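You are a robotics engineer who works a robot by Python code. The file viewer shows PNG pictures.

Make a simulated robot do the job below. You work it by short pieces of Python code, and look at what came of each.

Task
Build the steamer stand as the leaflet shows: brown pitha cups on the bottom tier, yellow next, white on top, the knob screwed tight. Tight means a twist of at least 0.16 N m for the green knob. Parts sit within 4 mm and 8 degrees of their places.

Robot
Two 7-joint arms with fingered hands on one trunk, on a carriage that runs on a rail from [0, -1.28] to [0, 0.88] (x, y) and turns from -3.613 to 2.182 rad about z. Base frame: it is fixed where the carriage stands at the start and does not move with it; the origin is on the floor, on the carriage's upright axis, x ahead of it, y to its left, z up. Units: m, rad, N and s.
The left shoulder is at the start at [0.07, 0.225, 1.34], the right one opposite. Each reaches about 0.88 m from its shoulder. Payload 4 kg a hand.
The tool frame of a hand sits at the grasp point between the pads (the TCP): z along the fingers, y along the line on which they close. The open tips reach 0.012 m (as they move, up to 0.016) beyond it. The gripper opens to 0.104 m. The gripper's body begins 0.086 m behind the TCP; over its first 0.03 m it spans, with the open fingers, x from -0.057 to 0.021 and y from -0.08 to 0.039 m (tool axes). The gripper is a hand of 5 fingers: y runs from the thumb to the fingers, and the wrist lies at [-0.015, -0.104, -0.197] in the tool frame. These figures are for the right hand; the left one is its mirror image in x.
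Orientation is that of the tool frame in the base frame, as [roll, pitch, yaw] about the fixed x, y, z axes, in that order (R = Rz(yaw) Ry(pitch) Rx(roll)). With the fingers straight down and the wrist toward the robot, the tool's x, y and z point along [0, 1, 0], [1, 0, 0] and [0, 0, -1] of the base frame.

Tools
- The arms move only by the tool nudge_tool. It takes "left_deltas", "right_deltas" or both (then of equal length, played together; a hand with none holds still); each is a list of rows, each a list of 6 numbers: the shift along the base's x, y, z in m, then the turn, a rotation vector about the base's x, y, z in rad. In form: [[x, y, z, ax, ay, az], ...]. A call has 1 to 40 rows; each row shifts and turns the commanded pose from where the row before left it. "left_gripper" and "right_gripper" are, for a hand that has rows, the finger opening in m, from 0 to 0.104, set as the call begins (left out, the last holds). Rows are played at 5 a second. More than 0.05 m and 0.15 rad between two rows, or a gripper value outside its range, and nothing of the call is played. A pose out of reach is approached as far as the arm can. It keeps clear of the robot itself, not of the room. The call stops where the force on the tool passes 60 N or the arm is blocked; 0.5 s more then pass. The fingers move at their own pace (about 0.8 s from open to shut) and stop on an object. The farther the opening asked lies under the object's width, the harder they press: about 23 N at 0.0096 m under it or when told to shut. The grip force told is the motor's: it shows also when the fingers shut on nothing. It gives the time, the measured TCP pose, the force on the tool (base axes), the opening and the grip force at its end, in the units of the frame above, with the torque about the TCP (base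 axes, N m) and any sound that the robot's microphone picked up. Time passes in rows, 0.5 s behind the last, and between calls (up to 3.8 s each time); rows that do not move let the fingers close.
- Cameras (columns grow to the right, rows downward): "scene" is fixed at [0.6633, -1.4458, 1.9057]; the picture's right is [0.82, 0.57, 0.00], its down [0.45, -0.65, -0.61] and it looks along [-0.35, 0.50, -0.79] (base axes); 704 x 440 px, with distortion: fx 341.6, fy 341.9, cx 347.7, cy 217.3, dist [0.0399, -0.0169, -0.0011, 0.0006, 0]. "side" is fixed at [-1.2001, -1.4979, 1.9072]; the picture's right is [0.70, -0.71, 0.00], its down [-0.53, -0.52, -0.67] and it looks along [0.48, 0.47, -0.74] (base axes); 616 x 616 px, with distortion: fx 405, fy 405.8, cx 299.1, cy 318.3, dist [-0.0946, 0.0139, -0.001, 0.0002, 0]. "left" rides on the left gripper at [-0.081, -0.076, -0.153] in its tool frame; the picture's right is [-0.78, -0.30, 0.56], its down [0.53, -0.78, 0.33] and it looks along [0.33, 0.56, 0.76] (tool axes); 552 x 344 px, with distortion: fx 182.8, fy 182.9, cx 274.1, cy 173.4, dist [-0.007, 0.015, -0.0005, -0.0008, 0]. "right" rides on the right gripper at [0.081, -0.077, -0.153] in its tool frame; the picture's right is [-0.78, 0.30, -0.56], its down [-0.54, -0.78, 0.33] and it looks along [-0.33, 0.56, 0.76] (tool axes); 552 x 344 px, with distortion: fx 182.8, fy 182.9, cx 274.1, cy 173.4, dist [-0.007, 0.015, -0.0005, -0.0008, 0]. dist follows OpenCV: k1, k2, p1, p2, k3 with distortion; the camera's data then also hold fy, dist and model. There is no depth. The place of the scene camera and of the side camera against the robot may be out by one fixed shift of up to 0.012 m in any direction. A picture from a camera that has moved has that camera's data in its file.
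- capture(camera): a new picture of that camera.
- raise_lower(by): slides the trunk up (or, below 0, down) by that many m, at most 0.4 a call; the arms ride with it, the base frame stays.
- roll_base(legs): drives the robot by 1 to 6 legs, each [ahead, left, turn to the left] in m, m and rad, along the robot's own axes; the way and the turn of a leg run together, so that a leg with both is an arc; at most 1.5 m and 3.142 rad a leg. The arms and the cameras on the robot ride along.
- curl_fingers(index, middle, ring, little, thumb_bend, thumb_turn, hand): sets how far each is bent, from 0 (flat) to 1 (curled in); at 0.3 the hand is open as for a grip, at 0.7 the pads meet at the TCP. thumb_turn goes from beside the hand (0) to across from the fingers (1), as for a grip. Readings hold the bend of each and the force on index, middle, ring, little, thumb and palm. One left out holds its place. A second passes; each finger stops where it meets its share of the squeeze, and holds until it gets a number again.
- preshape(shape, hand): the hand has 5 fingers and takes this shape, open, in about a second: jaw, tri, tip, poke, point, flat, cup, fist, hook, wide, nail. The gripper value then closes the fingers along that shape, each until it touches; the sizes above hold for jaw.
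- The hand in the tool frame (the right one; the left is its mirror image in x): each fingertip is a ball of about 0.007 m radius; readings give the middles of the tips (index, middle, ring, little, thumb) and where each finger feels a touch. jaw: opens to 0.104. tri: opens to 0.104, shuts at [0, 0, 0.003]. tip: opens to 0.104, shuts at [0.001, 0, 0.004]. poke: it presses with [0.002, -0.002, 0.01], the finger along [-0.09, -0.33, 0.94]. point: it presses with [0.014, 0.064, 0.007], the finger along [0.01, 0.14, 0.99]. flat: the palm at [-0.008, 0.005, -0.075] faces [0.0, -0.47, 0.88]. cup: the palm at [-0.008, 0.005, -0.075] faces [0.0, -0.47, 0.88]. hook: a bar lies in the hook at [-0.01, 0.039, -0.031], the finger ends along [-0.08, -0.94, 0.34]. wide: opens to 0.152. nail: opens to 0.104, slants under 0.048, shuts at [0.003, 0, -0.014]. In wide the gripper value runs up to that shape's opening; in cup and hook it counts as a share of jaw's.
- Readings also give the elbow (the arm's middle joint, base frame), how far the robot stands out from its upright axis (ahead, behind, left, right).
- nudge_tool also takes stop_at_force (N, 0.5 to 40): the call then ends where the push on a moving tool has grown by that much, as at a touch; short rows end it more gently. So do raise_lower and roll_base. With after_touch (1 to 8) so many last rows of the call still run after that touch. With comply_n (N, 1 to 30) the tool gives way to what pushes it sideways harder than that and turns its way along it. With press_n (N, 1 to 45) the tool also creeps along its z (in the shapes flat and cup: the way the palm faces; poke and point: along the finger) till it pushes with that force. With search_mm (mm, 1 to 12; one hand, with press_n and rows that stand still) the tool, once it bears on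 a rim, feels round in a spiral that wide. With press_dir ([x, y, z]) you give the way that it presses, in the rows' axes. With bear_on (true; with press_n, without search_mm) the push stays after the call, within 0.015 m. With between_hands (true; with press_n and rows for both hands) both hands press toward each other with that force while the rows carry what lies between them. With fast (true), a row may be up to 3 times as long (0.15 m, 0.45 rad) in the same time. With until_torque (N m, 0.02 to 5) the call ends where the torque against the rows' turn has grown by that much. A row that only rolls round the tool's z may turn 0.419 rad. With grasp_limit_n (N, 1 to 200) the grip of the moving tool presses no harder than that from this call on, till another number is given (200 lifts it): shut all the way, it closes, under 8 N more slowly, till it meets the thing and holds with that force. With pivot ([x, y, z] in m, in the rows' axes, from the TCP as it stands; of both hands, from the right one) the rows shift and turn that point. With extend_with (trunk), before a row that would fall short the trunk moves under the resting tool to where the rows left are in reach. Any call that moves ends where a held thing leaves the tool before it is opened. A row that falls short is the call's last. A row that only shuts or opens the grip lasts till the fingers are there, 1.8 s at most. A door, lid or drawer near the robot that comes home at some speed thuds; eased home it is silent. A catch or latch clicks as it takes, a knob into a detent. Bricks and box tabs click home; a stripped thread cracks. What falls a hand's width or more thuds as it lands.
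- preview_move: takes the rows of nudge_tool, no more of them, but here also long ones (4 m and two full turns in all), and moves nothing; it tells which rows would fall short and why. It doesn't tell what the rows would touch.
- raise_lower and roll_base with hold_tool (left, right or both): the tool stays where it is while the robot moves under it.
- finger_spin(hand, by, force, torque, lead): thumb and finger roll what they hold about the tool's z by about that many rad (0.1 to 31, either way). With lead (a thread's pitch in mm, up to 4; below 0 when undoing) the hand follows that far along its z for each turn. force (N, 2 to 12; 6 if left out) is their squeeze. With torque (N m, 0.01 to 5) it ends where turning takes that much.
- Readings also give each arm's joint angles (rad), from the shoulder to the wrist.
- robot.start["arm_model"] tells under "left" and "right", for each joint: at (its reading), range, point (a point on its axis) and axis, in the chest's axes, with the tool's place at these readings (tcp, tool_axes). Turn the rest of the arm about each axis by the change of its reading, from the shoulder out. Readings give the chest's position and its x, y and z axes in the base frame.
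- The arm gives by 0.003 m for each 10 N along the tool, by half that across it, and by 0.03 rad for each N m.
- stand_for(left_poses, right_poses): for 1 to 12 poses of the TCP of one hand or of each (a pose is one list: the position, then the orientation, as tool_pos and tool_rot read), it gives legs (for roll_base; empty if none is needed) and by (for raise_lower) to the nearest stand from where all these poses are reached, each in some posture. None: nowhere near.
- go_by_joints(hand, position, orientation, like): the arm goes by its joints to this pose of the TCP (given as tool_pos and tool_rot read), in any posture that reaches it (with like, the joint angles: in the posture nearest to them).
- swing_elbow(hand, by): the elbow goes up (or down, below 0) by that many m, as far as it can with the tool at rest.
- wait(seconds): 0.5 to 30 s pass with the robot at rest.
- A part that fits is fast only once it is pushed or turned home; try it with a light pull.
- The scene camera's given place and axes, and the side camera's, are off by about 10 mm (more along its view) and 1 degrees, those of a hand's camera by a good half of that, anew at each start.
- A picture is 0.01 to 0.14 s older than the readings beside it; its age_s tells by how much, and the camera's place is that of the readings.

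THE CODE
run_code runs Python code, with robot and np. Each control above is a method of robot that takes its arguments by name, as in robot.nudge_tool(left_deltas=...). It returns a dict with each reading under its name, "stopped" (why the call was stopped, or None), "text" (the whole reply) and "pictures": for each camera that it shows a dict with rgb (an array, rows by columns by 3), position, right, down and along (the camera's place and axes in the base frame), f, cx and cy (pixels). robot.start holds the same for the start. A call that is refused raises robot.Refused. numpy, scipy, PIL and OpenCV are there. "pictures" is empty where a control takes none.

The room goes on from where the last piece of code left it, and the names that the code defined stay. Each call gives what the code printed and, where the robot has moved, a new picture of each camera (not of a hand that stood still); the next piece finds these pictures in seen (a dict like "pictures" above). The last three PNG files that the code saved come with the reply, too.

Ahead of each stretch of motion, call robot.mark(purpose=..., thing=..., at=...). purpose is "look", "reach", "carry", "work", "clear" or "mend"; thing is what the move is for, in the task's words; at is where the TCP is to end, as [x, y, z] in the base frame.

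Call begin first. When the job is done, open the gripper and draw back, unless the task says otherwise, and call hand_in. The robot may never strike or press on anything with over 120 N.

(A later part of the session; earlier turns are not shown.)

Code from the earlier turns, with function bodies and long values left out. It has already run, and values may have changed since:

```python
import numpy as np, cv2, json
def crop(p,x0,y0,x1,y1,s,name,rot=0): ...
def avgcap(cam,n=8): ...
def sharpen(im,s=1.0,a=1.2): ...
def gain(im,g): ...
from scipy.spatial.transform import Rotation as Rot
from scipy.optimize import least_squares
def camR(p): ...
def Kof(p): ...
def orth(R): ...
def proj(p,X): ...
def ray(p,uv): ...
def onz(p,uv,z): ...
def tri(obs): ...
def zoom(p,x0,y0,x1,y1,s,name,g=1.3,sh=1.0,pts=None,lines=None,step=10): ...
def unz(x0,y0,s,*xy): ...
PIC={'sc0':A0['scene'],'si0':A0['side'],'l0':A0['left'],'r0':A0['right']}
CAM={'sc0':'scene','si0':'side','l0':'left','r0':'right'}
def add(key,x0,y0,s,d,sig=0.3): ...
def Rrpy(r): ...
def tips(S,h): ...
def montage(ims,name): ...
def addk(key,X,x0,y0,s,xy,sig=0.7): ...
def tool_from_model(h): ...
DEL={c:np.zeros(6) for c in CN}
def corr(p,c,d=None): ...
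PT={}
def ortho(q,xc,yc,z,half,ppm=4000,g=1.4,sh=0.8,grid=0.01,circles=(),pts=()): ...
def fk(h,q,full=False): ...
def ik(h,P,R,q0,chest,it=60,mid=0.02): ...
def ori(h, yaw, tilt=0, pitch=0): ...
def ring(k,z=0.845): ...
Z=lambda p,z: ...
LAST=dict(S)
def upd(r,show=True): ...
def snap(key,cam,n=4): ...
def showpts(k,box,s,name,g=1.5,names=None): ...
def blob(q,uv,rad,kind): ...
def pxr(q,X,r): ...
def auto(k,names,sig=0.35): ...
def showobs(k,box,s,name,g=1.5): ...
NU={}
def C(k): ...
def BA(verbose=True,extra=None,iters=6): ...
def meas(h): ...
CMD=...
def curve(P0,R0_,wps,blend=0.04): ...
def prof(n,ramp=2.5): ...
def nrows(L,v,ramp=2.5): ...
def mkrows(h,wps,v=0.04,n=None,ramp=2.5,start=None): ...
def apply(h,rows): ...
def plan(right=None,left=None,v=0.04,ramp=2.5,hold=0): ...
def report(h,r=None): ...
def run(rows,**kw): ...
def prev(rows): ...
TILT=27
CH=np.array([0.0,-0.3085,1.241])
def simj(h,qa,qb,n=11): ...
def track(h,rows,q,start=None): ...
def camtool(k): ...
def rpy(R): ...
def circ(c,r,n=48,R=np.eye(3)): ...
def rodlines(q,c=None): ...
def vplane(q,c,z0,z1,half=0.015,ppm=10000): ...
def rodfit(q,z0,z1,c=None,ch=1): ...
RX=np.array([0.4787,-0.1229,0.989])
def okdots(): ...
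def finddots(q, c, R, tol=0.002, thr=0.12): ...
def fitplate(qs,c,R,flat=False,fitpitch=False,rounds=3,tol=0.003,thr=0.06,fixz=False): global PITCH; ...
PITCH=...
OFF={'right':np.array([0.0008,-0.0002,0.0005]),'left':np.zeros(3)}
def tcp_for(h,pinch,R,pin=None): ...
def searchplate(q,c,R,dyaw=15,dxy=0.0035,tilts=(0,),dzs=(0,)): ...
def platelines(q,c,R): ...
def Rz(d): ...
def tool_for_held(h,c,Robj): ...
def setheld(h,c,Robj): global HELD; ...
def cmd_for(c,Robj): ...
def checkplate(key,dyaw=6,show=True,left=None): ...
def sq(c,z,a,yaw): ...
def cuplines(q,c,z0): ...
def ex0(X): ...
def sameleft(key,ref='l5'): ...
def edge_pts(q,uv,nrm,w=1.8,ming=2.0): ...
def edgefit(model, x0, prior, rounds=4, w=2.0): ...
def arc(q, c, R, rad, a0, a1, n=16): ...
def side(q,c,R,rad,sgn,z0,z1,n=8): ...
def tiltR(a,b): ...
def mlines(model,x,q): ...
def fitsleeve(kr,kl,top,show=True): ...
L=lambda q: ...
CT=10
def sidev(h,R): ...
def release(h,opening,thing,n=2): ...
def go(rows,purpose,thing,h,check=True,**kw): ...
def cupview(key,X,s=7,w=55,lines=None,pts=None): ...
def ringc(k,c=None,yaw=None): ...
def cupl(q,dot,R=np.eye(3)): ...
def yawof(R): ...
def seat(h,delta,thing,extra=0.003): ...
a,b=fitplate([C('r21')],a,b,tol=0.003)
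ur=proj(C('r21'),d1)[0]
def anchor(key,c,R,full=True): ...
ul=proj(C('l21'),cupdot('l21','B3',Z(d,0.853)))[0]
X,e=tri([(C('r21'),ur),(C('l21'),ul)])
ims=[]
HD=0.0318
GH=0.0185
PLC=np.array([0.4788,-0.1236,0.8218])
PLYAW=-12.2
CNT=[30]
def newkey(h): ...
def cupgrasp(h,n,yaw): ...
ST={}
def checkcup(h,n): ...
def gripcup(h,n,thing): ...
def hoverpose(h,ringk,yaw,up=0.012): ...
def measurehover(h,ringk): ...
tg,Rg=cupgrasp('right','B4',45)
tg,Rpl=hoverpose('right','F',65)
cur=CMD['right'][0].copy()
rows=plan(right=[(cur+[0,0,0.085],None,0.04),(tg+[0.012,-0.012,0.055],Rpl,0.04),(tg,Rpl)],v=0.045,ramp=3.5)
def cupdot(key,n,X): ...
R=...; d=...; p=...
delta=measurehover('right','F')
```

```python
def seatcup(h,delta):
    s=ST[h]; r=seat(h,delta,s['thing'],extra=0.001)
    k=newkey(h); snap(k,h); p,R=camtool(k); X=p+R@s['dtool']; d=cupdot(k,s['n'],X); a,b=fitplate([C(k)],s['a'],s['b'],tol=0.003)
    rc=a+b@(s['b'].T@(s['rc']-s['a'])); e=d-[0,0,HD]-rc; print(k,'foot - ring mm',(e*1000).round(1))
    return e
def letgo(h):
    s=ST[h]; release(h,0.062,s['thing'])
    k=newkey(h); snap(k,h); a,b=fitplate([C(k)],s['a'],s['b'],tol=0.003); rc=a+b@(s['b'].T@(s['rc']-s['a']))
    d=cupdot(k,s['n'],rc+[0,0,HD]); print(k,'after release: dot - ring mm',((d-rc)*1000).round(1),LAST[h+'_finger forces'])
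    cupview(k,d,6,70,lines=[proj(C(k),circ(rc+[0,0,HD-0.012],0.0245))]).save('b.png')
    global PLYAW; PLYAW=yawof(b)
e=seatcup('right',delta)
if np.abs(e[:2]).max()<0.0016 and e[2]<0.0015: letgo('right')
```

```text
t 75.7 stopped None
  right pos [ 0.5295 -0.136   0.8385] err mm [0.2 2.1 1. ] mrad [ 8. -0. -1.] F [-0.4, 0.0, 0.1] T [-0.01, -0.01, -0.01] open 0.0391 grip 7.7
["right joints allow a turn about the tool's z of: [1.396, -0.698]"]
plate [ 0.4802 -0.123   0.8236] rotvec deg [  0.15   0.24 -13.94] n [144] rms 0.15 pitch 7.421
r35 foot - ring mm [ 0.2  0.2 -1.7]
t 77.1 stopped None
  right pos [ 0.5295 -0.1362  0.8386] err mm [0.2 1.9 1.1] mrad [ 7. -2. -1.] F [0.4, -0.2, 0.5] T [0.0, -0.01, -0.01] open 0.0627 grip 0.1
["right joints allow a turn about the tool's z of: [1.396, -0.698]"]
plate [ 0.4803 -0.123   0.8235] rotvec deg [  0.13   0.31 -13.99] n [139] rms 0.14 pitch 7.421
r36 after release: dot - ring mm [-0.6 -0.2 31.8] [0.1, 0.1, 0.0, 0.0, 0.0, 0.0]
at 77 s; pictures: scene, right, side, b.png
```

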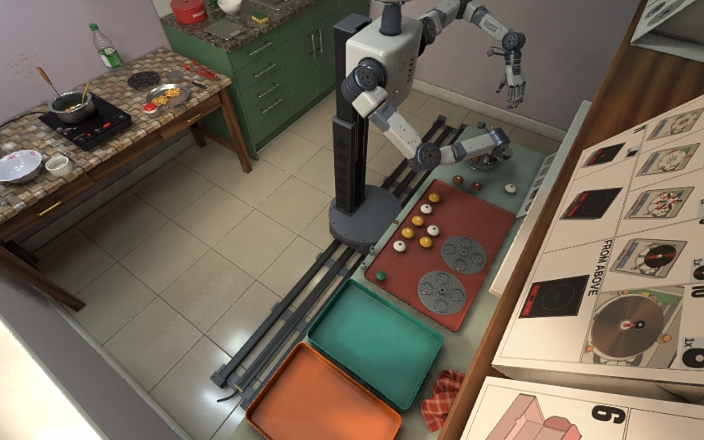

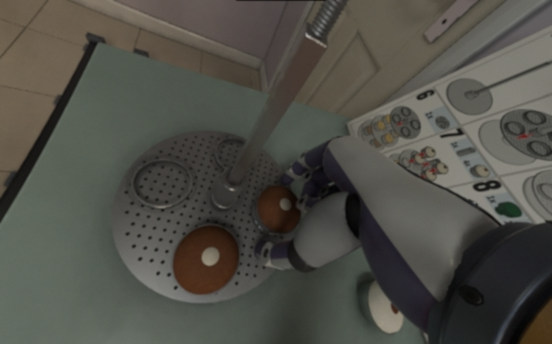

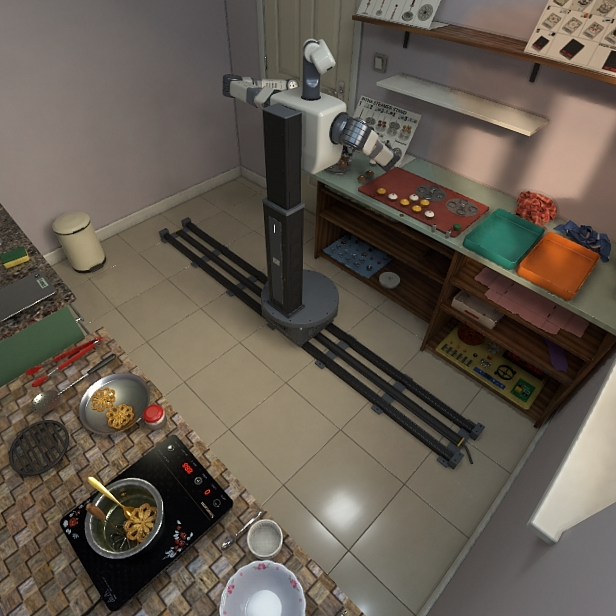

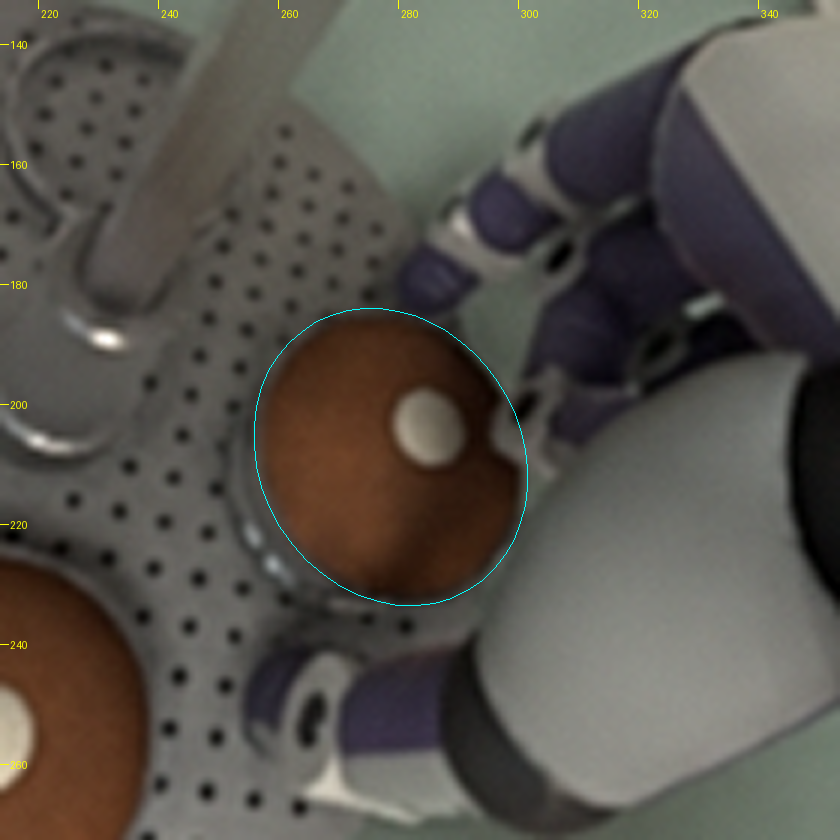

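```python
def segdist(P,a,b):
    d=b-a; t=np.clip((P-a)@d/(d@d),0,1); return np.linalg.norm(P-a-t[:,None]*d,axis=1)
def handsph(h,op=0.064):
    y=op/2+0.007
    L=[(0,y,0.004,0.008),(0,y+0.008,-0.012,0.009),(0.003,y+0.012,-0.035,0.011),(0.005,0.035,-0.06,0.013),(0.005,0.025,-0.08,0.017),
       (0,-y,0.003,0.008),(0,-y-0.005,-0.017,0.011),(0,-y*0.6-0.02,-0.045,0.014),(0,-0.04,-0.07,0.021),
       (-0.011,0.022,-0.03,0.01),(-0.028,0.02,-0.034,0.01),(-0.046,0.014,-0.045,0.01),(-0.011,-0.003,-0.043,0.009),(-0.028,-0.006,-0.048,0.009),(-0.044,-0.008,-0.056,0.009),
       (-0.018,0.022,-0.082,0.018),(-0.042,0.012,-0.085,0.016),(-0.002,-0.01,-0.1,0.024),(-0.034,-0.012,-0.1,0.024),(-0.015,-0.05,-0.125,0.038),(-0.015,-0.075,-0.155,0.042),(-0.015,-0.104,-0.197,0.055),
       (0.05,-0.08,-0.16,0.012),(0.085,-0.083,-0.163,0.024)]
    A=np.array(L); 
    if h=='left': A[:,0]*=-1
    return A
def body(h,P,R,q,op=0.064,cup=False):
    A=handsph(h,op)
    if cup: A=np.r_[A,[[0,0,0.001,0.026]]]
    _,_,pts,_=fk(h,q,True); el=pts[3]+CH; wr=pts[5]+CH
    F=np.array([np.r_[el+(wr-el)*t,0.046] for t in np.linspace(0,1,12)]); F[0,3]=0.06
    return np.r_[np.c_[P+A[:,:3]@R.T,A[:,3]],F]
def clear(rows,op=0.064,cup=False,stack=None):
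    out={}
    for h in('right','left'):
        rw=rows.get(h+'_deltas'); n=len(next(iter(rows.values())))
        P,R=CMD[h]; q=np.array(LAST[h+'_joint angles']); L=[]; mm=9
        for i in range(n):
            if rw is not None:
                P=P+np.array(rw[i][:3]); R=Rot.from_rotvec(rw[i][3:]).as_matrix()@R; q,e,er,m,el=ik(h,P,R,q,CH,it=8); mm=min(mm,m)
            L.append(body(h,P,R,q,op,cup and rw is not None))
        out[h]=L
        if rw is not None:
            d=[(segdist(B[:,:3],Z(RX,0.82),Z(RX,0.99))-B[:,3]-0.006) for B in L]; i=int(np.argmin([x.min() for x in d]))
            print(' ',h,'rod gap',round(d[i].min(),3),'row',i,'part',d[i].argmin(),'| end gap',round(d[-1].min(),3),'| min joint margin',round(mm,2),'end q',q.round(1),'elbow',el.round(2))
    dd=[(np.linalg.norm(A[:,None,:3]-B[None,:,:3],axis=2)-A[:,None,3]-B[None,:,3]).min() for A,B in zip(out['right'],out['left'])]
    print('  arm-arm gap',round(min(dd),3),'row',int(np.argmin(dd)),'of',len(dd))
cur,Rc=CMD['right']; cur=cur.copy()
Rp2=ori('right',-45,TILT); hovP2=tcp_for('right',Z(PT['P2'],0.866),Rp2)
tgL,RgL=cupgrasp('left','B1',-35)
rowsA=plan(right=[(cur+[0,0,0.06],None,0.025),((0.57,-0.32,0.93),ori('right',35,15),0.1),(hovP2+[0,0,0.03],Rp2,0.03),(hovP2,Rp2)],v=0.042,ramp=3.5)
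clear(rowsA); print(len(rowsA['right_deltas'])); print(robot.preview_move(**rowsA)['text'][:200])
```

```text
right rod gap 0.042 row 0 part 17 | end gap 0.449 | min joint margin 0.41 end q [ 0.5  0.9 -0.7  1.7  0.4 -1.   1.6] elbow [ 0.19 -0.78  1.04]
  arm-arm gap 0.152 row 2 of 21
21
every row is in reach
right fingertips at the last pose, as now bent (base frame): [[0.655, -0.674, 0.866], [0.603, -0.667, 0.907], [0.588, -0.677, 0.908], [0.578, -0.686, 0.909], [0.6, -0.62, 0.867]]
at 77 s; pictures: scene, side
```

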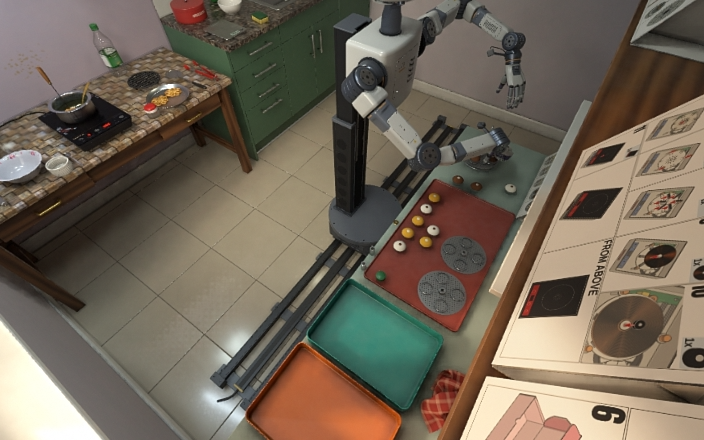

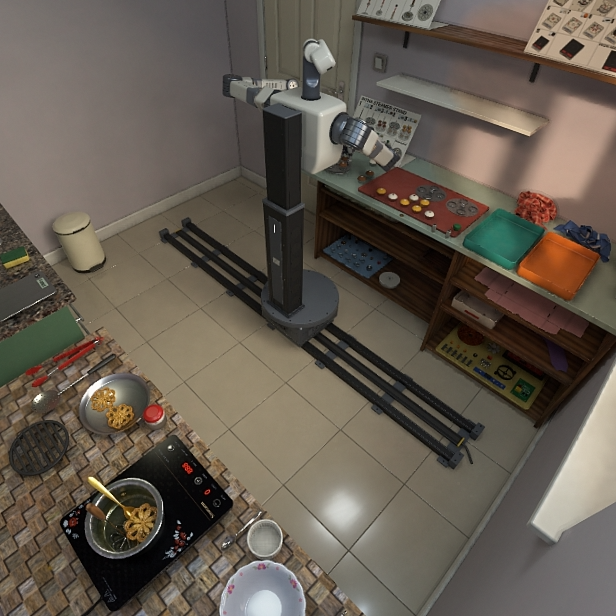

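```python
def merge(ra,rb,delay=0):
    # rb starts 'delay' rows after ra
    (ka,A),(kb,B)=next(iter(ra.items())),next(iter(rb.items())); z=[0.]*6
    B=[z]*delay+B; n=max(len(A),len(B)); return {ka:A+[z]*(n-len(A)),kb:B+[z]*(n-len(B))}
OFF['left']=np.array([-0.0006,0,0.0002])
tgL,RgL=cupgrasp('left','B1',-35)
rowsB=plan(left=[((0.355,-0.10,0.95),ori('left',-35,CT),0.08),((0.39,-0.27,0.905),RgL,0.05),(tgL+[0,0,0.065],RgL,0.03),(tgL,RgL)],v=0.04,ramp=3.5)
rows=merge(rowsA,rowsB,6); clear(rows); t=robot.preview_move(**rows)['text']; print(t[:300])
if t.startswith('every'):
    robot.mark(purpose='reach',thing='brown cup',at=tgL.tolist())
    r=upd(robot.preshape(shape='tip',hand='left')); print(r['left_fingertips'])
    r=go(rows,'reach','brown cup','left',check=False,left_gripper=0.064)
    print(r['left_joint angles'],r['left_elbow'],r['left_fingertips'])
    k,p,R,d,t=checkcup('left','B1'); cupview(k,PT['B1'],pts=proj(C(k),np.r_[[PT['B1']],p+np.array(r['left_fingertips'])[[0,4]]@R.T])).save('a.png')
```

```text
right rod gap 0.042 row 0 part 17 | end gap 0.449 | min joint margin 0.41 end q [ 0.5  0.9 -0.7  1.7  0.4 -1.   1.6] elbow [ 0.19 -0.78  1.04]
  left rod gap 0.047 row 14 part 16 | end gap 0.065 | min joint margin 0.08 end q [ 0.6  0.5 -1.1  1.9  0.5 -1.   0.6] elbow [0.24 0.06 0.99]
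  arm-arm gap 0.152 row 2 of 23
every row is in reach
left fingertips at the last pose, as now bent (base frame): [[0.5, -0.358, 0.813], [0.511, -0.345, 0.809], [0.522, -0.331, 0.81], [0.529, -0.315, 0.827], [0.408, -0.286, 0.813]]
right fingertips at the last pose, as now bent (base frame): [[0.655, -0.674, 0.866], [0.603, -0.667
t 78.0 stopped None
[[-0.0011, 0.0584, 0.0036], [0.0087, -0.0032, -0.0464], [0.0249, -0.0068, -0.0511], [0.037, -0.0095, -0.0572], [-0.0001, -0.0586, 0.0019]]
t 83.1 stopped None
  right pos [ 0.6268 -0.6483  0.8684] err mm [0.9 0.8 0.3] mrad [ 0. -1.  1.] F [-0.3, -0.3, 0.4] T [-0.03, 0.01, -0.02] open 0.0627 grip 0.0
  left pos [ 0.4567 -0.3171  0.8145] err mm [-0.1  1.8 -0.5] mrad [ 2. -0. -2.] F [0.6, 0.2, -0.3] T [-0.02, -0.02, -0.01] open 0.0651 grip 0.1
["left joints allow a turn about the tool's z of: [3.491, -1.396]", "right joints allow a turn about the tool's z of: [2.443, -0.873]"]
[0.564, 0.489, -1.089, 1.873, 0.536, -1.052, 0.586] [0.2402, 0.0613, 0.9819] [[0.0004, 0.0384, 0.0041], [0.008, -0.0031, -0.0469], [0.0249, -0.0069, -0.0552], [0.0374, -0.0077, -0.0621], [0.0, -0.0401, 0.0029]]
l37 cup vs expected mm [-0.  -0.6  0. ] in tool [0.0007 0.0009 0.0032] [0.0, 0.1, 0.0, 0.1, 0.1, 0.0]
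at 83 s; pictures: scene, right, left, side, a.png
```

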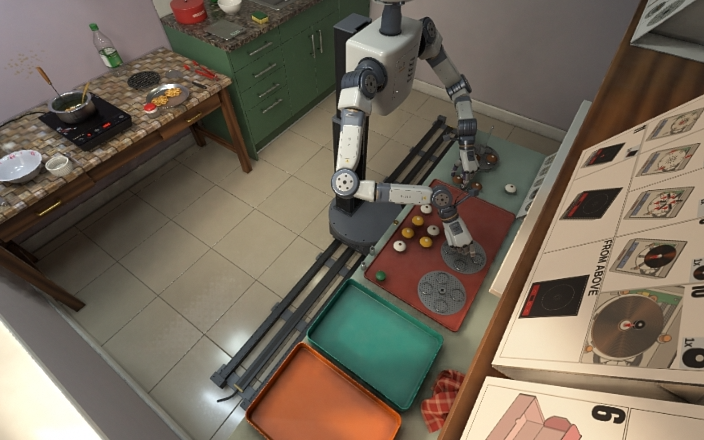

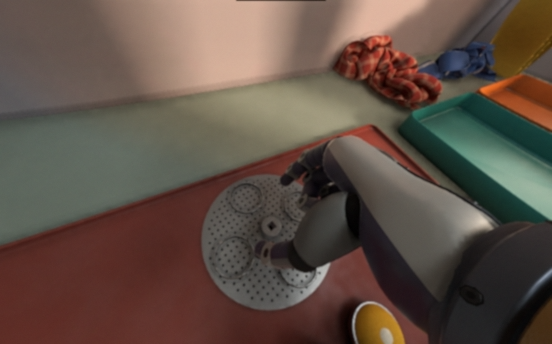

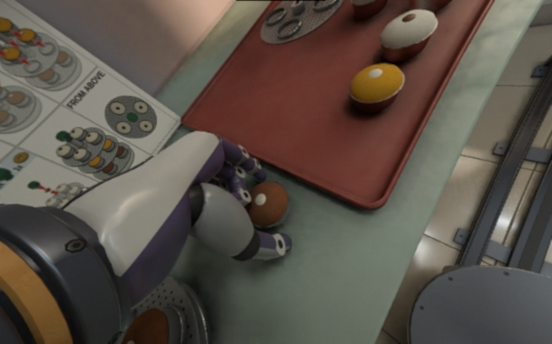

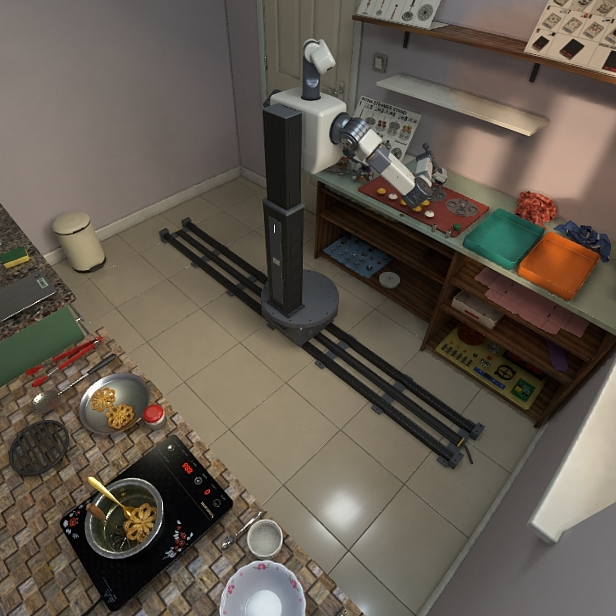

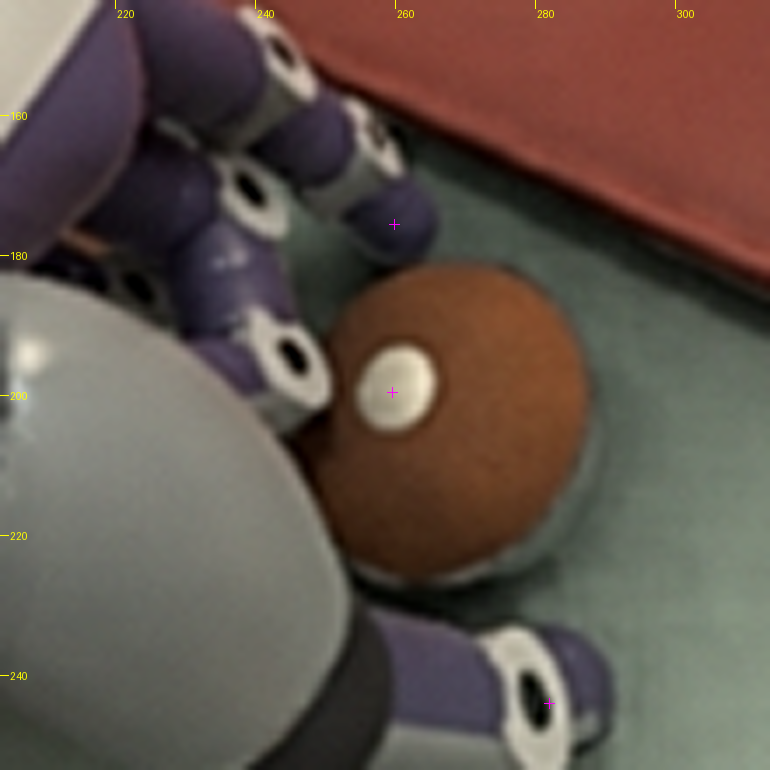

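```python
OFF['left']=np.array([-0.0004,0.0008,0.0])
gripcup('left','B1','brown cup')
tg,Rpl=hoverpose('left','N',45); cur=CMD['left'][0].copy()
rows=plan(left=[(cur+[0,0,0.085],None,0.04),((0.405,-0.17,0.905),ori('left',25,CT),0.04),(tg+[-0.006,0,0.04],Rpl,0.025),(tg,Rpl)],v=0.04,ramp=3); clear(rows,0.045,True)
r=go(rows,'carry','brown cup','left'); print(r['left_joint angles'],r['left_elbow'])
delta=measurehover('left','N')
```

```text
l38 cup vs expected mm [-0.  -0.6  0. ] in tool [0.0007 0.0009 0.0032] [0.0, 0.1, 0.0, 0.1, 0.1, 0.0]
t 84.6 stopped None
  left pos [ 0.4571 -0.3169  0.8145] err mm [ 0.3  2.  -0.5] mrad [ 0. -2.  0.] F [0.5, 0.2, 0.4] T [0.01, 0.0, -0.01] open 0.0394 grip 3.2
["left joints allow a turn about the tool's z of: [3.491, -1.396]"]
[[0.0006, 0.0194, 0.0027], None, None, None, [-0.0005, -0.0233, 0.0019]]
l39 cup vs expected mm [-0.  1.  0.] in tool [ 0.0016 -0.0002  0.0031] [4.1, 0.1, 0.0, 0.1, 4.1, 0.0]
  left rod gap 0.016 row 12 part 2 | end gap 0.019 | min joint margin 0.11 end q [ 0.2  0.6 -0.8  2.2 -0.1 -1.8  1.7] elbow [0.15 0.11 0.97]
  arm-arm gap 0.254 row 2 of 17
t 88.5 stopped None
  left pos [ 0.4281 -0.1137  0.8514] err mm [-0.6 -1.5  1. ] mrad [ 1.  4. -2.] F [0.0, -0.1, -0.5] T [0.0, 0.02, -0.02] open 0.0401 grip 4.0
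["left joints allow a turn about the tool's z of: [1.745, -0.698]"]
[0.241, 0.644, -0.81, 2.234, -0.044, -1.803, 1.695] [0.1483, 0.1086, 0.9676]
score 0.075
plate [ 0.4786 -0.1226  0.8193] rotvec deg [ -0.11   0.23 -14.12] n [103] rms 0.09 pitch 7.421
l40 moved in hand [-0.1  0.3  0. ] delta [  0.9   3.8 -12.8] [4.1, 0.0, 0.0, 0.1, 4.0, 0.0]
at 89 s; pictures: scene, left, side, a.png
```

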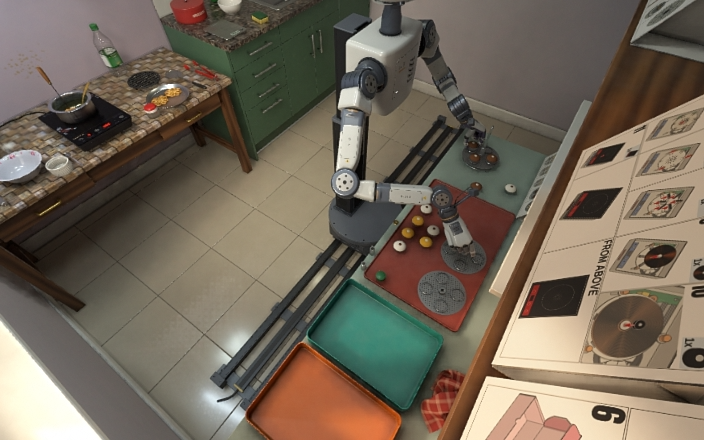

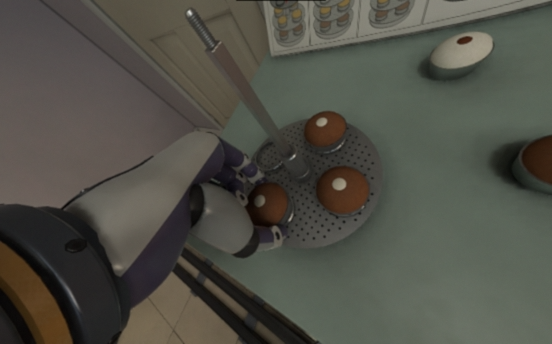

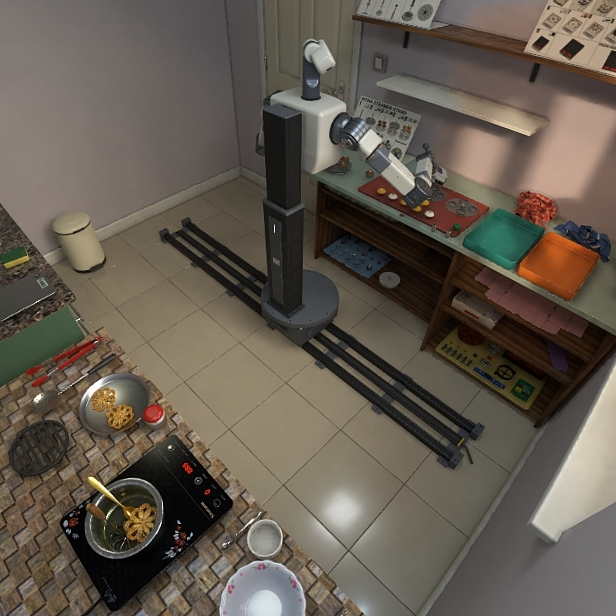

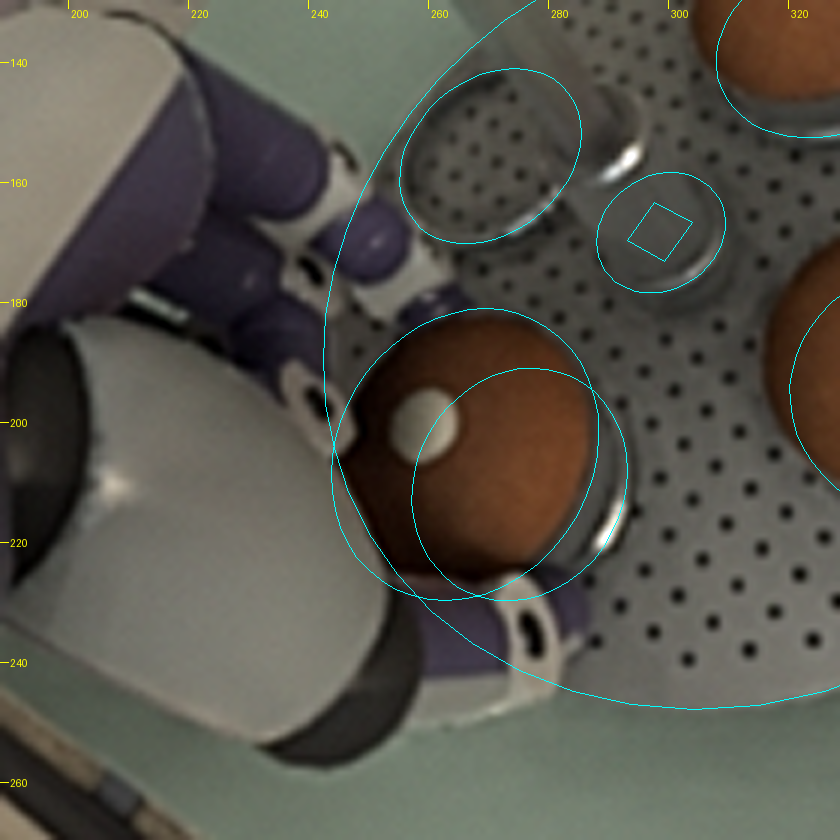

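```python
def seat(h,delta,thing,extra=0.001):
    dz=delta[2]-extra+0.002; n=max(2,int(np.ceil(-dz/0.004)))
    rows=[[delta[0],delta[1],-0.002,0,0,0]]+[[0,0,dz/n,0,0,0] for i in range(n)]
    P0,R0_=CMD[h][0].copy(),CMD[h][1].copy()
    r=go({h+'_deltas':rows},'carry',thing,h,check=False,stop_at_force=2.5)
    if r.get('stopped'): CMD[h]=[np.r_[P0[:2]+delta[:2],meas(h)[0][2]-OFF[h][2]],R0_]
    return r
e=seatcup('left',delta)
if np.abs(e[:2]).max()<0.0016 and e[2]<0.0015: letgo('left')
```

```text
t 89.7 stopped None
  left pos [ 0.4304 -0.1081  0.8371] err mm [0.8 0.3 0.6] mrad [ 3.  2. -0.] F [-1.0, -1.3, 0.4] T [0.04, 0.0, 0.01] open 0.0401 grip 4.2
["left joints allow a turn about the tool's z of: [1.571, -0.349]"]
plate [ 0.4794 -0.1222  0.821 ] rotvec deg [ -0.32  -0.58 -15.25] n [103] rms 0.14 pitch 7.421
l41 foot - ring mm [ 0.9 -0.3  0.3]
t 91.3 stopped None
  left pos [ 0.4305 -0.108   0.8367] err mm [0.9 0.4 0.2] mrad [ 3.  4. -3.] F [-0.4, -0.1, 0.4] T [-0.01, -0.01, -0.03] open 0.0622 grip 0.0
["left joints allow a turn about the tool's z of: [1.571, -0.349]"]
plate [ 0.4795 -0.1221  0.8209] rotvec deg [ -0.32   0.03 -15.22] n [110] rms 0.21 pitch 7.421
l42 after release: dot - ring mm [ 1.3 -0.  31.8] [0.0, 0.1, 0.0, 0.0, 0.1, 0.0]
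at 91 s; pictures: scene, left, side, b.png
```

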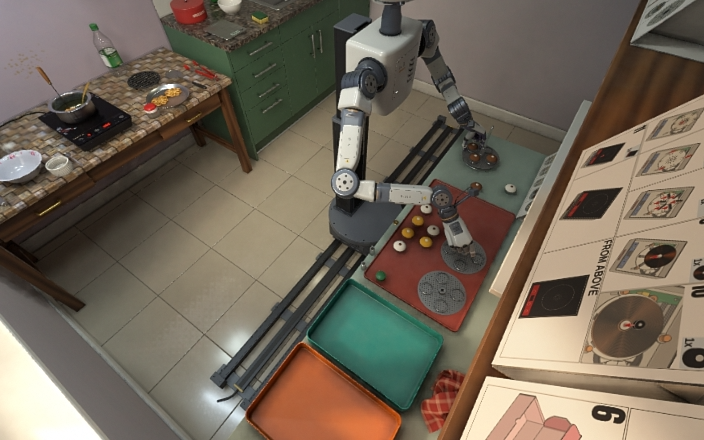

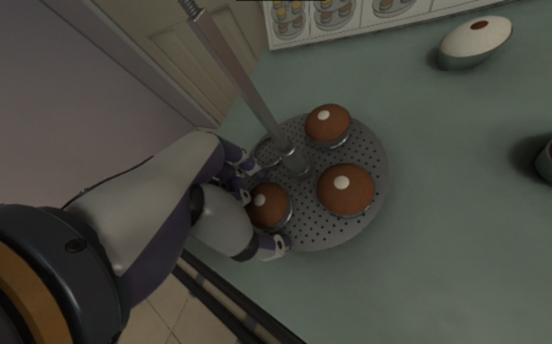

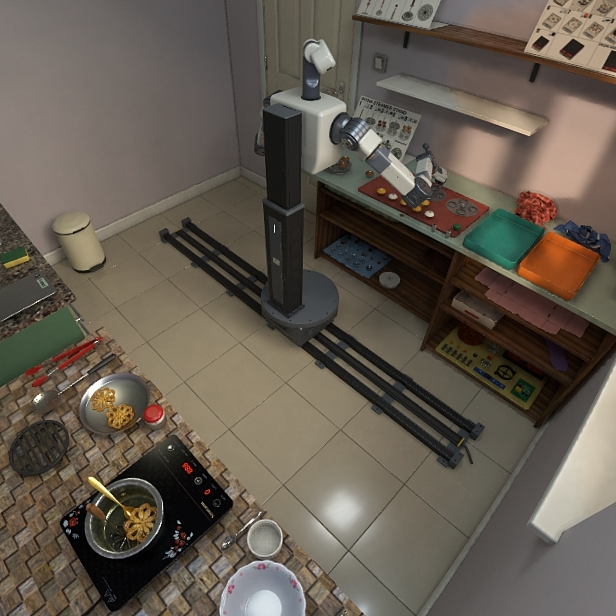

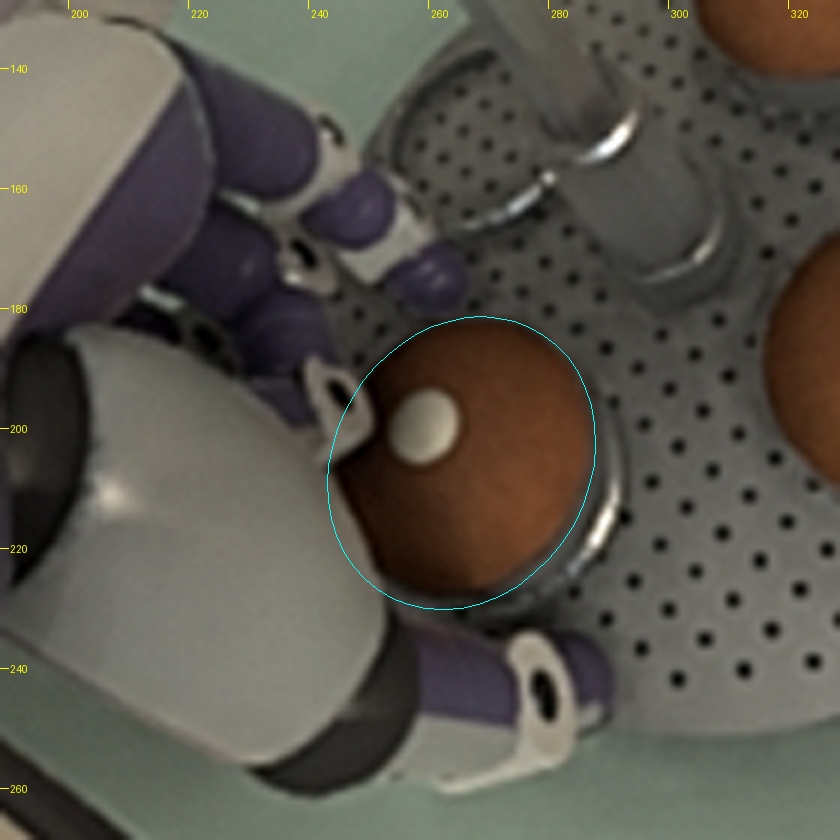

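```python
def gripcup(h,n,thing):
    k,p,R,d,t=checkcup(h,n)
    assert np.abs(t[:2]).max()<0.004 and max(LAST[h+'_finger forces'])<1.5
    robot.mark(purpose='reach',thing=thing,at=CMD[h][0].tolist())
    r=run({h+'_deltas':[[0.]*6]*2},**{h+'_gripper':0.036 if h=='right' else 0.034})
    k,p,R,d,t=checkcup(h,n); f=LAST[h+'_finger forces']; assert f[0]>3 and f[4]>3
    ST[h]=dict(n=n,dtool=R.T@(d-p),thing=thing,Rg=R)
OFF['left']=np.array([0.0002,0.0005,0.0002]); PLC=np.array([0.4790,-0.1230,0.8218])
cur=CMD['left'][0].copy(); tg,Rg=cupgrasp('left','B2',-8)
rows=plan(left=[(cur+[-0.008,0,0.06],None,0.025),((0.42,-0.235,0.905),ori('left',20,CT),0.05),(tg+[0,0,0.07],Rg,0.04),(tg,Rg)],v=0.04,ramp=3); clear(rows)
cur2=tg.copy(); 
print(robot.preview_move(**rows)['text'][:100])
```

```text
left rod gap 0.01 row 3 part 2 | end gap 0.051 | min joint margin 0.09 end q [ 0.6  0.4 -1.   1.7  0.3 -1.2  1. ] elbow [0.26 0.02 0.98]
  arm-arm gap 0.217 row 11 of 14
every row is in reach
left fingertips at the last pose, as now bent (base frame): [[0.573, -0.318, 0
at 91 s; pictures: scene, side
```

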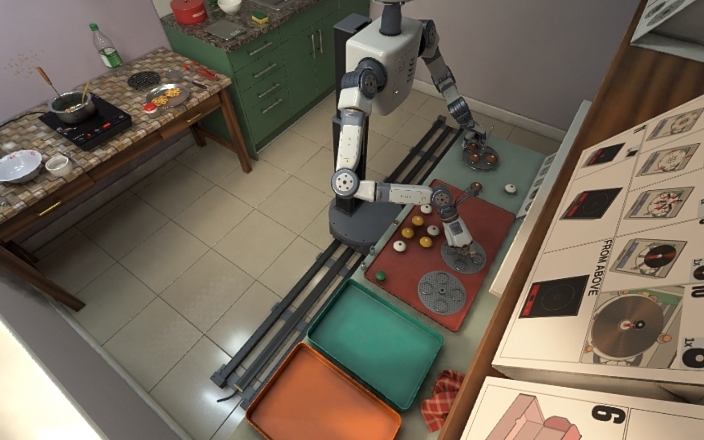

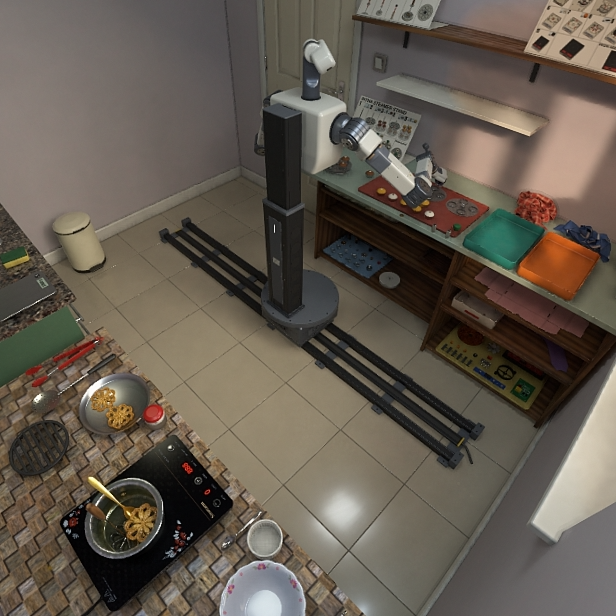

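```python
rows=plan(left=[(cur+[-0.002,0,0.05],None,0.02),((0.395,-0.17,0.905),ori('left',35,CT),0.04),(tg+[0,0,0.07],Rg,0.04),(tg,Rg)],v=0.04,ramp=3); clear(rows)
r=go(rows,'reach','brown cup','left',left_gripper=0.064)
gripcup('left','B2','brown cup')
tg,Rpl=hoverpose('left','L',-15); cur=CMD['left'][0].copy()
rows=plan(left=[(cur+[0,0,0.085],None,0.04),((0.385,-0.22,0.915),None,0.06),((0.375,-0.05,0.915),Rpl,0.06),(tg+[0,0.012,0.055],Rpl,0.035),(tg,Rpl)],v=0.04,ramp=3); clear(rows,0.045,True)
```

```text
left rod gap 0.018 row 3 part 2 | end gap 0.051 | min joint margin 0.07 end q [ 0.6  0.4 -1.   1.7  0.3 -1.2  1. ] elbow [0.26 0.02 0.98]
  arm-arm gap 0.217 row 11 of 14
t 94.5 stopped None
  left pos [ 0.5363 -0.3102  0.8144] err mm [ 0.5  1.2 -0.3] mrad [ 1. -1.  1.] F [0.1, 0.7, 1.2] T [0.01, -0.01, -0.02] open 0.0639 grip 0.1
["left joints allow a turn about the tool's z of: [3.491, -1.396]"]
l43 cup vs expected mm [ 0.5 -0.3  0. ] in tool [0.0012 0.0006 0.0027] [0.0, 0.1, 0.1, 0.0, 0.0, 0.0]
t 96.0 stopped None
  left pos [ 0.5364 -0.3098  0.8145] err mm [ 0.6  1.6 -0.2] mrad [ 1. -1.  1.] F [-0.6, 0.2, -0.2] T [-0.02, -0.03, -0.02] open 0.0373 grip 4.0
["left joints allow a turn about the tool's z of: [3.491, -1.396]"]
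l44 cup vs expected mm [0.2 0.5 0. ] in tool [0.0016 0.0001 0.0028] [5.2, 0.0, 0.0, 0.1, 5.2, 0.0]
  left rod gap 0.019 row 18 part 24 | end gap 0.019 | min joint margin 0.04 end q [ 0.4  1.  -0.8  2.   0.8 -0.9  0.6] elbow [0.16 0.2  1.08]
  arm-arm gap 0.217 row 2 of 19
at 96 s; pictures: scene, left, side
```

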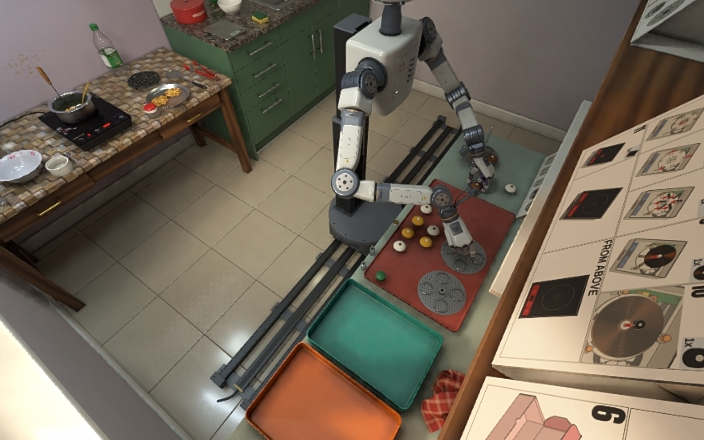

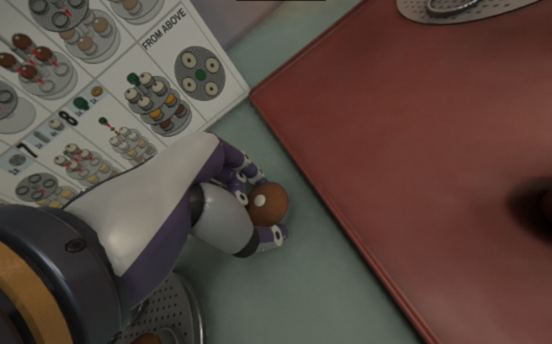

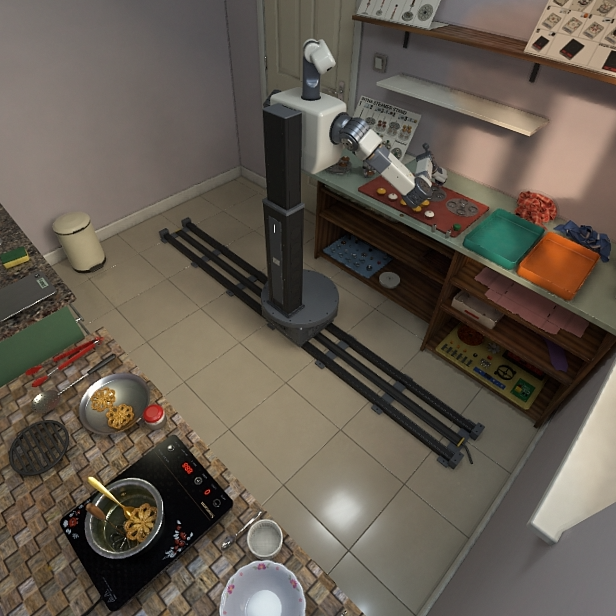

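```python
r=go(rows,'carry','brown cup','left'); print(r['left_joint angles'],r['left_elbow'])
delta=measurehover('left','L')
if np.abs(delta[:2]).max()<0.005 and -0.018<delta[2]<-0.007:
    e=seatcup('left',delta)
    if np.abs(e[:2]).max()<0.0016 and e[2]<0.0015: letgo('left')
```

```text
t 100.2 stopped None
  left pos [ 0.4926 -0.0734  0.8508] err mm [0.3 0.  0.9] mrad [ 2. -5.  2.] F [-0.5, 0.6, -0.4] T [-0.01, 0.05, 0.01] open 0.0385 grip 4.7
["left joints allow a turn about the tool's z of: [3.316, -2.443]"]
[0.435, 1.049, -0.819, 1.981, 0.791, -0.85, 0.635] [0.1588, 0.2041, 1.0801]
score 0.081
plate [ 0.48   -0.125   0.8201] rotvec deg [  0.04   0.17 -15.15] n [113] rms 0.16 pitch 7.421
l45 moved in hand [0.5 1.  0. ] delta [  1.2  -1.1 -13.4] [4.7, 0.0, 0.0, 0.1, 4.6, 0.0]
t 101.6 stopped None
  left pos [ 0.4933 -0.0753  0.8358] err mm [-0.2 -0.8  0.3] mrad [ 2. -7.  1.] F [-1.1, 0.3, 1.3] T [-0.01, 0.02, -0.04] open 0.0384 grip 4.5
["left joints allow a turn about the tool's z of: [3.316, -2.443]"]
plate [ 0.4802 -0.1242  0.8198] rotvec deg [ -0.76   0.44 -14.78] n [103] rms 0.07 pitch 7.421
l46 foot - ring mm [ 0.  -0.9  0.5]
t 103.1 stopped None
  left pos [ 0.4927 -0.0757  0.8362] err mm [-0.8 -1.2  0.7] mrad [ 2. -5.  2.] F [-0.5, -0.3, 0.7] T [0.0, 0.06, -0.01] open 0.0602 grip 0.2
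["left joints allow a turn about the tool's z of: [3.316, -2.443]"]
plate [ 0.4811 -0.1239  0.8211] rotvec deg [ -0.36   0.14 -14.93] n [103] rms 0.09 pitch 7.421
Traceback (most recent call last):
  File "code64", line 6, in <module>
    if np.abs(e[:2]).max()<0.0016 and e[2]<0.0015: letgo('left')
                                                   ~~~~~^^^^^^^^
  File "code57", line 10, in letgo
    d=cupdot(k,s['n'],rc+[0,0,HD]); print(k,'after release: dot - ring mm',((d-rc)*1000).round(1),LAST[h+'_finger forces'])
                                                                             ~^~~
TypeError: unsupported operand type(s) for -: 'NoneType' and 'float'
at 103 s; pictures: scene, left, side, a.png
```

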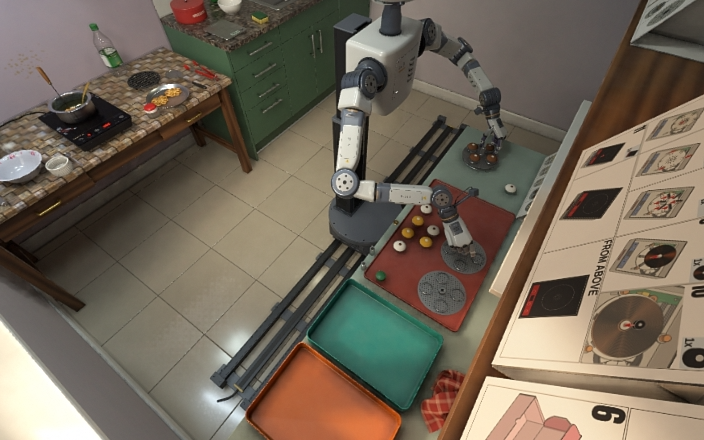

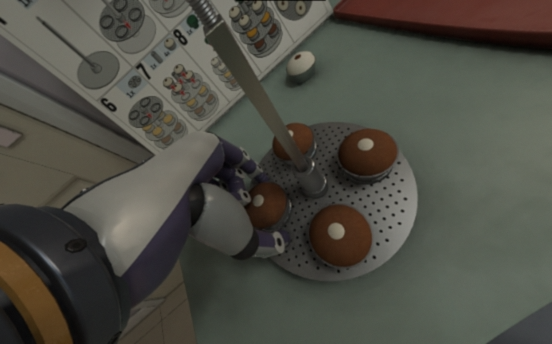

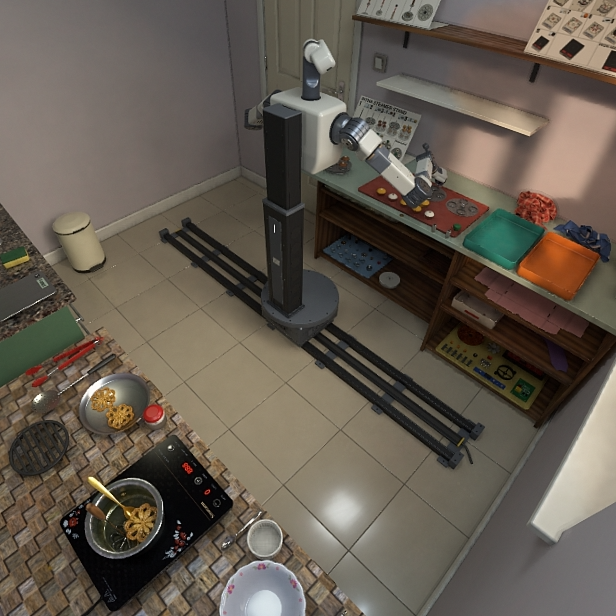

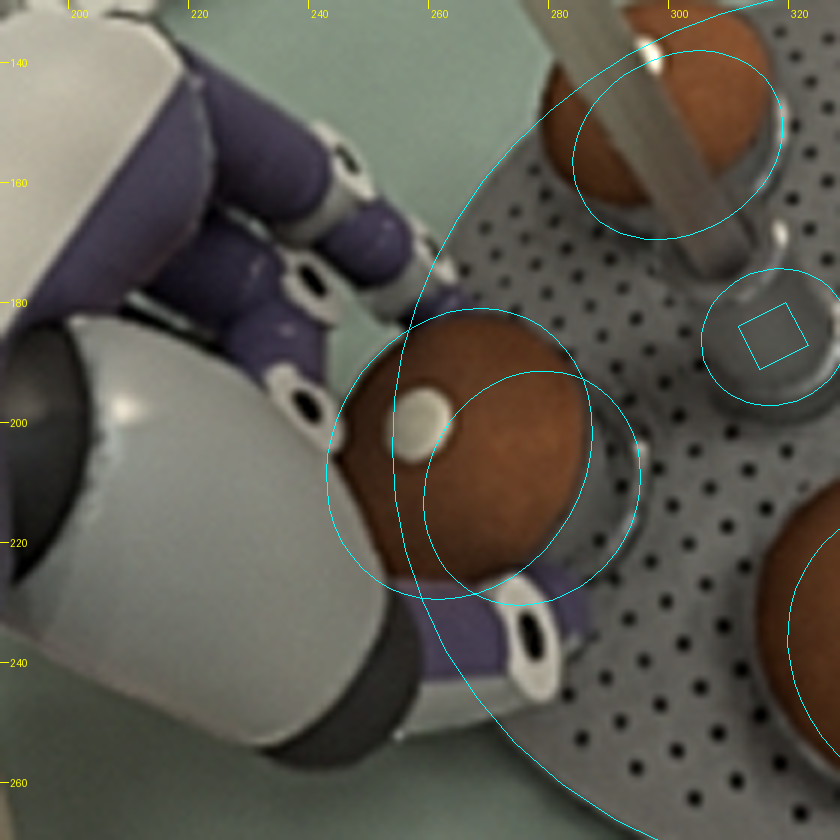

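```python
_cupdot=cupdot
def cupdot(key,n,X):
    d=_cupdot(key,n,X)
    if d is None:
        q=C(key); b=blob(q,proj(q,X)[0],pxr(q,X,0.0055),'dark' if n[0]=='W' else 'bright'); print('  (dot by brightness)')
        d=None if b is None else onz(q,b,X[2])[0]
    return d
def tiercheck(k,n,a,b,name='a.png'):
    L=[]
    for rk,ang in(('F',0),('L',90),('N',180),('R',-90)):
        rc=a+0.053*b@Rz(ang)[:,0]; d=cupdot(k,n,rc+[0,0,HD]); print(rk,None if d is None else ((d-rc)[:2]*1000).round(1))
        L.append(proj(C(k),circ(rc+[0,0,HD-0.012],0.0245)))
    u=proj(C(k),a)[0]; zoom(C(k),u[0]-115,u[1]-100,u[0]+115,u[1]+110,5,name,g=1.6,lines=L,step=20)
a,b=fitplate([C('l47')],ST['left']['a'],ST['left']['b']); tiercheck('l47','B2',a,b); print(LAST['left_finger forces'])
```

```text
plate [ 0.4811 -0.1239  0.8211] rotvec deg [ -0.36   0.14 -14.93] n [103] rms 0.09 pitch 7.421
  (dot by brightness)
F [-1.6 -3.4]
  (dot by brightness)
L [-0.9 -1.9]
N [1.1 0.1]
R [-0.1  0.6]
[0.0, 0.1, 0.1, 0.0, 0.6, 0.0]
at 103 s; pictures: a.png
```

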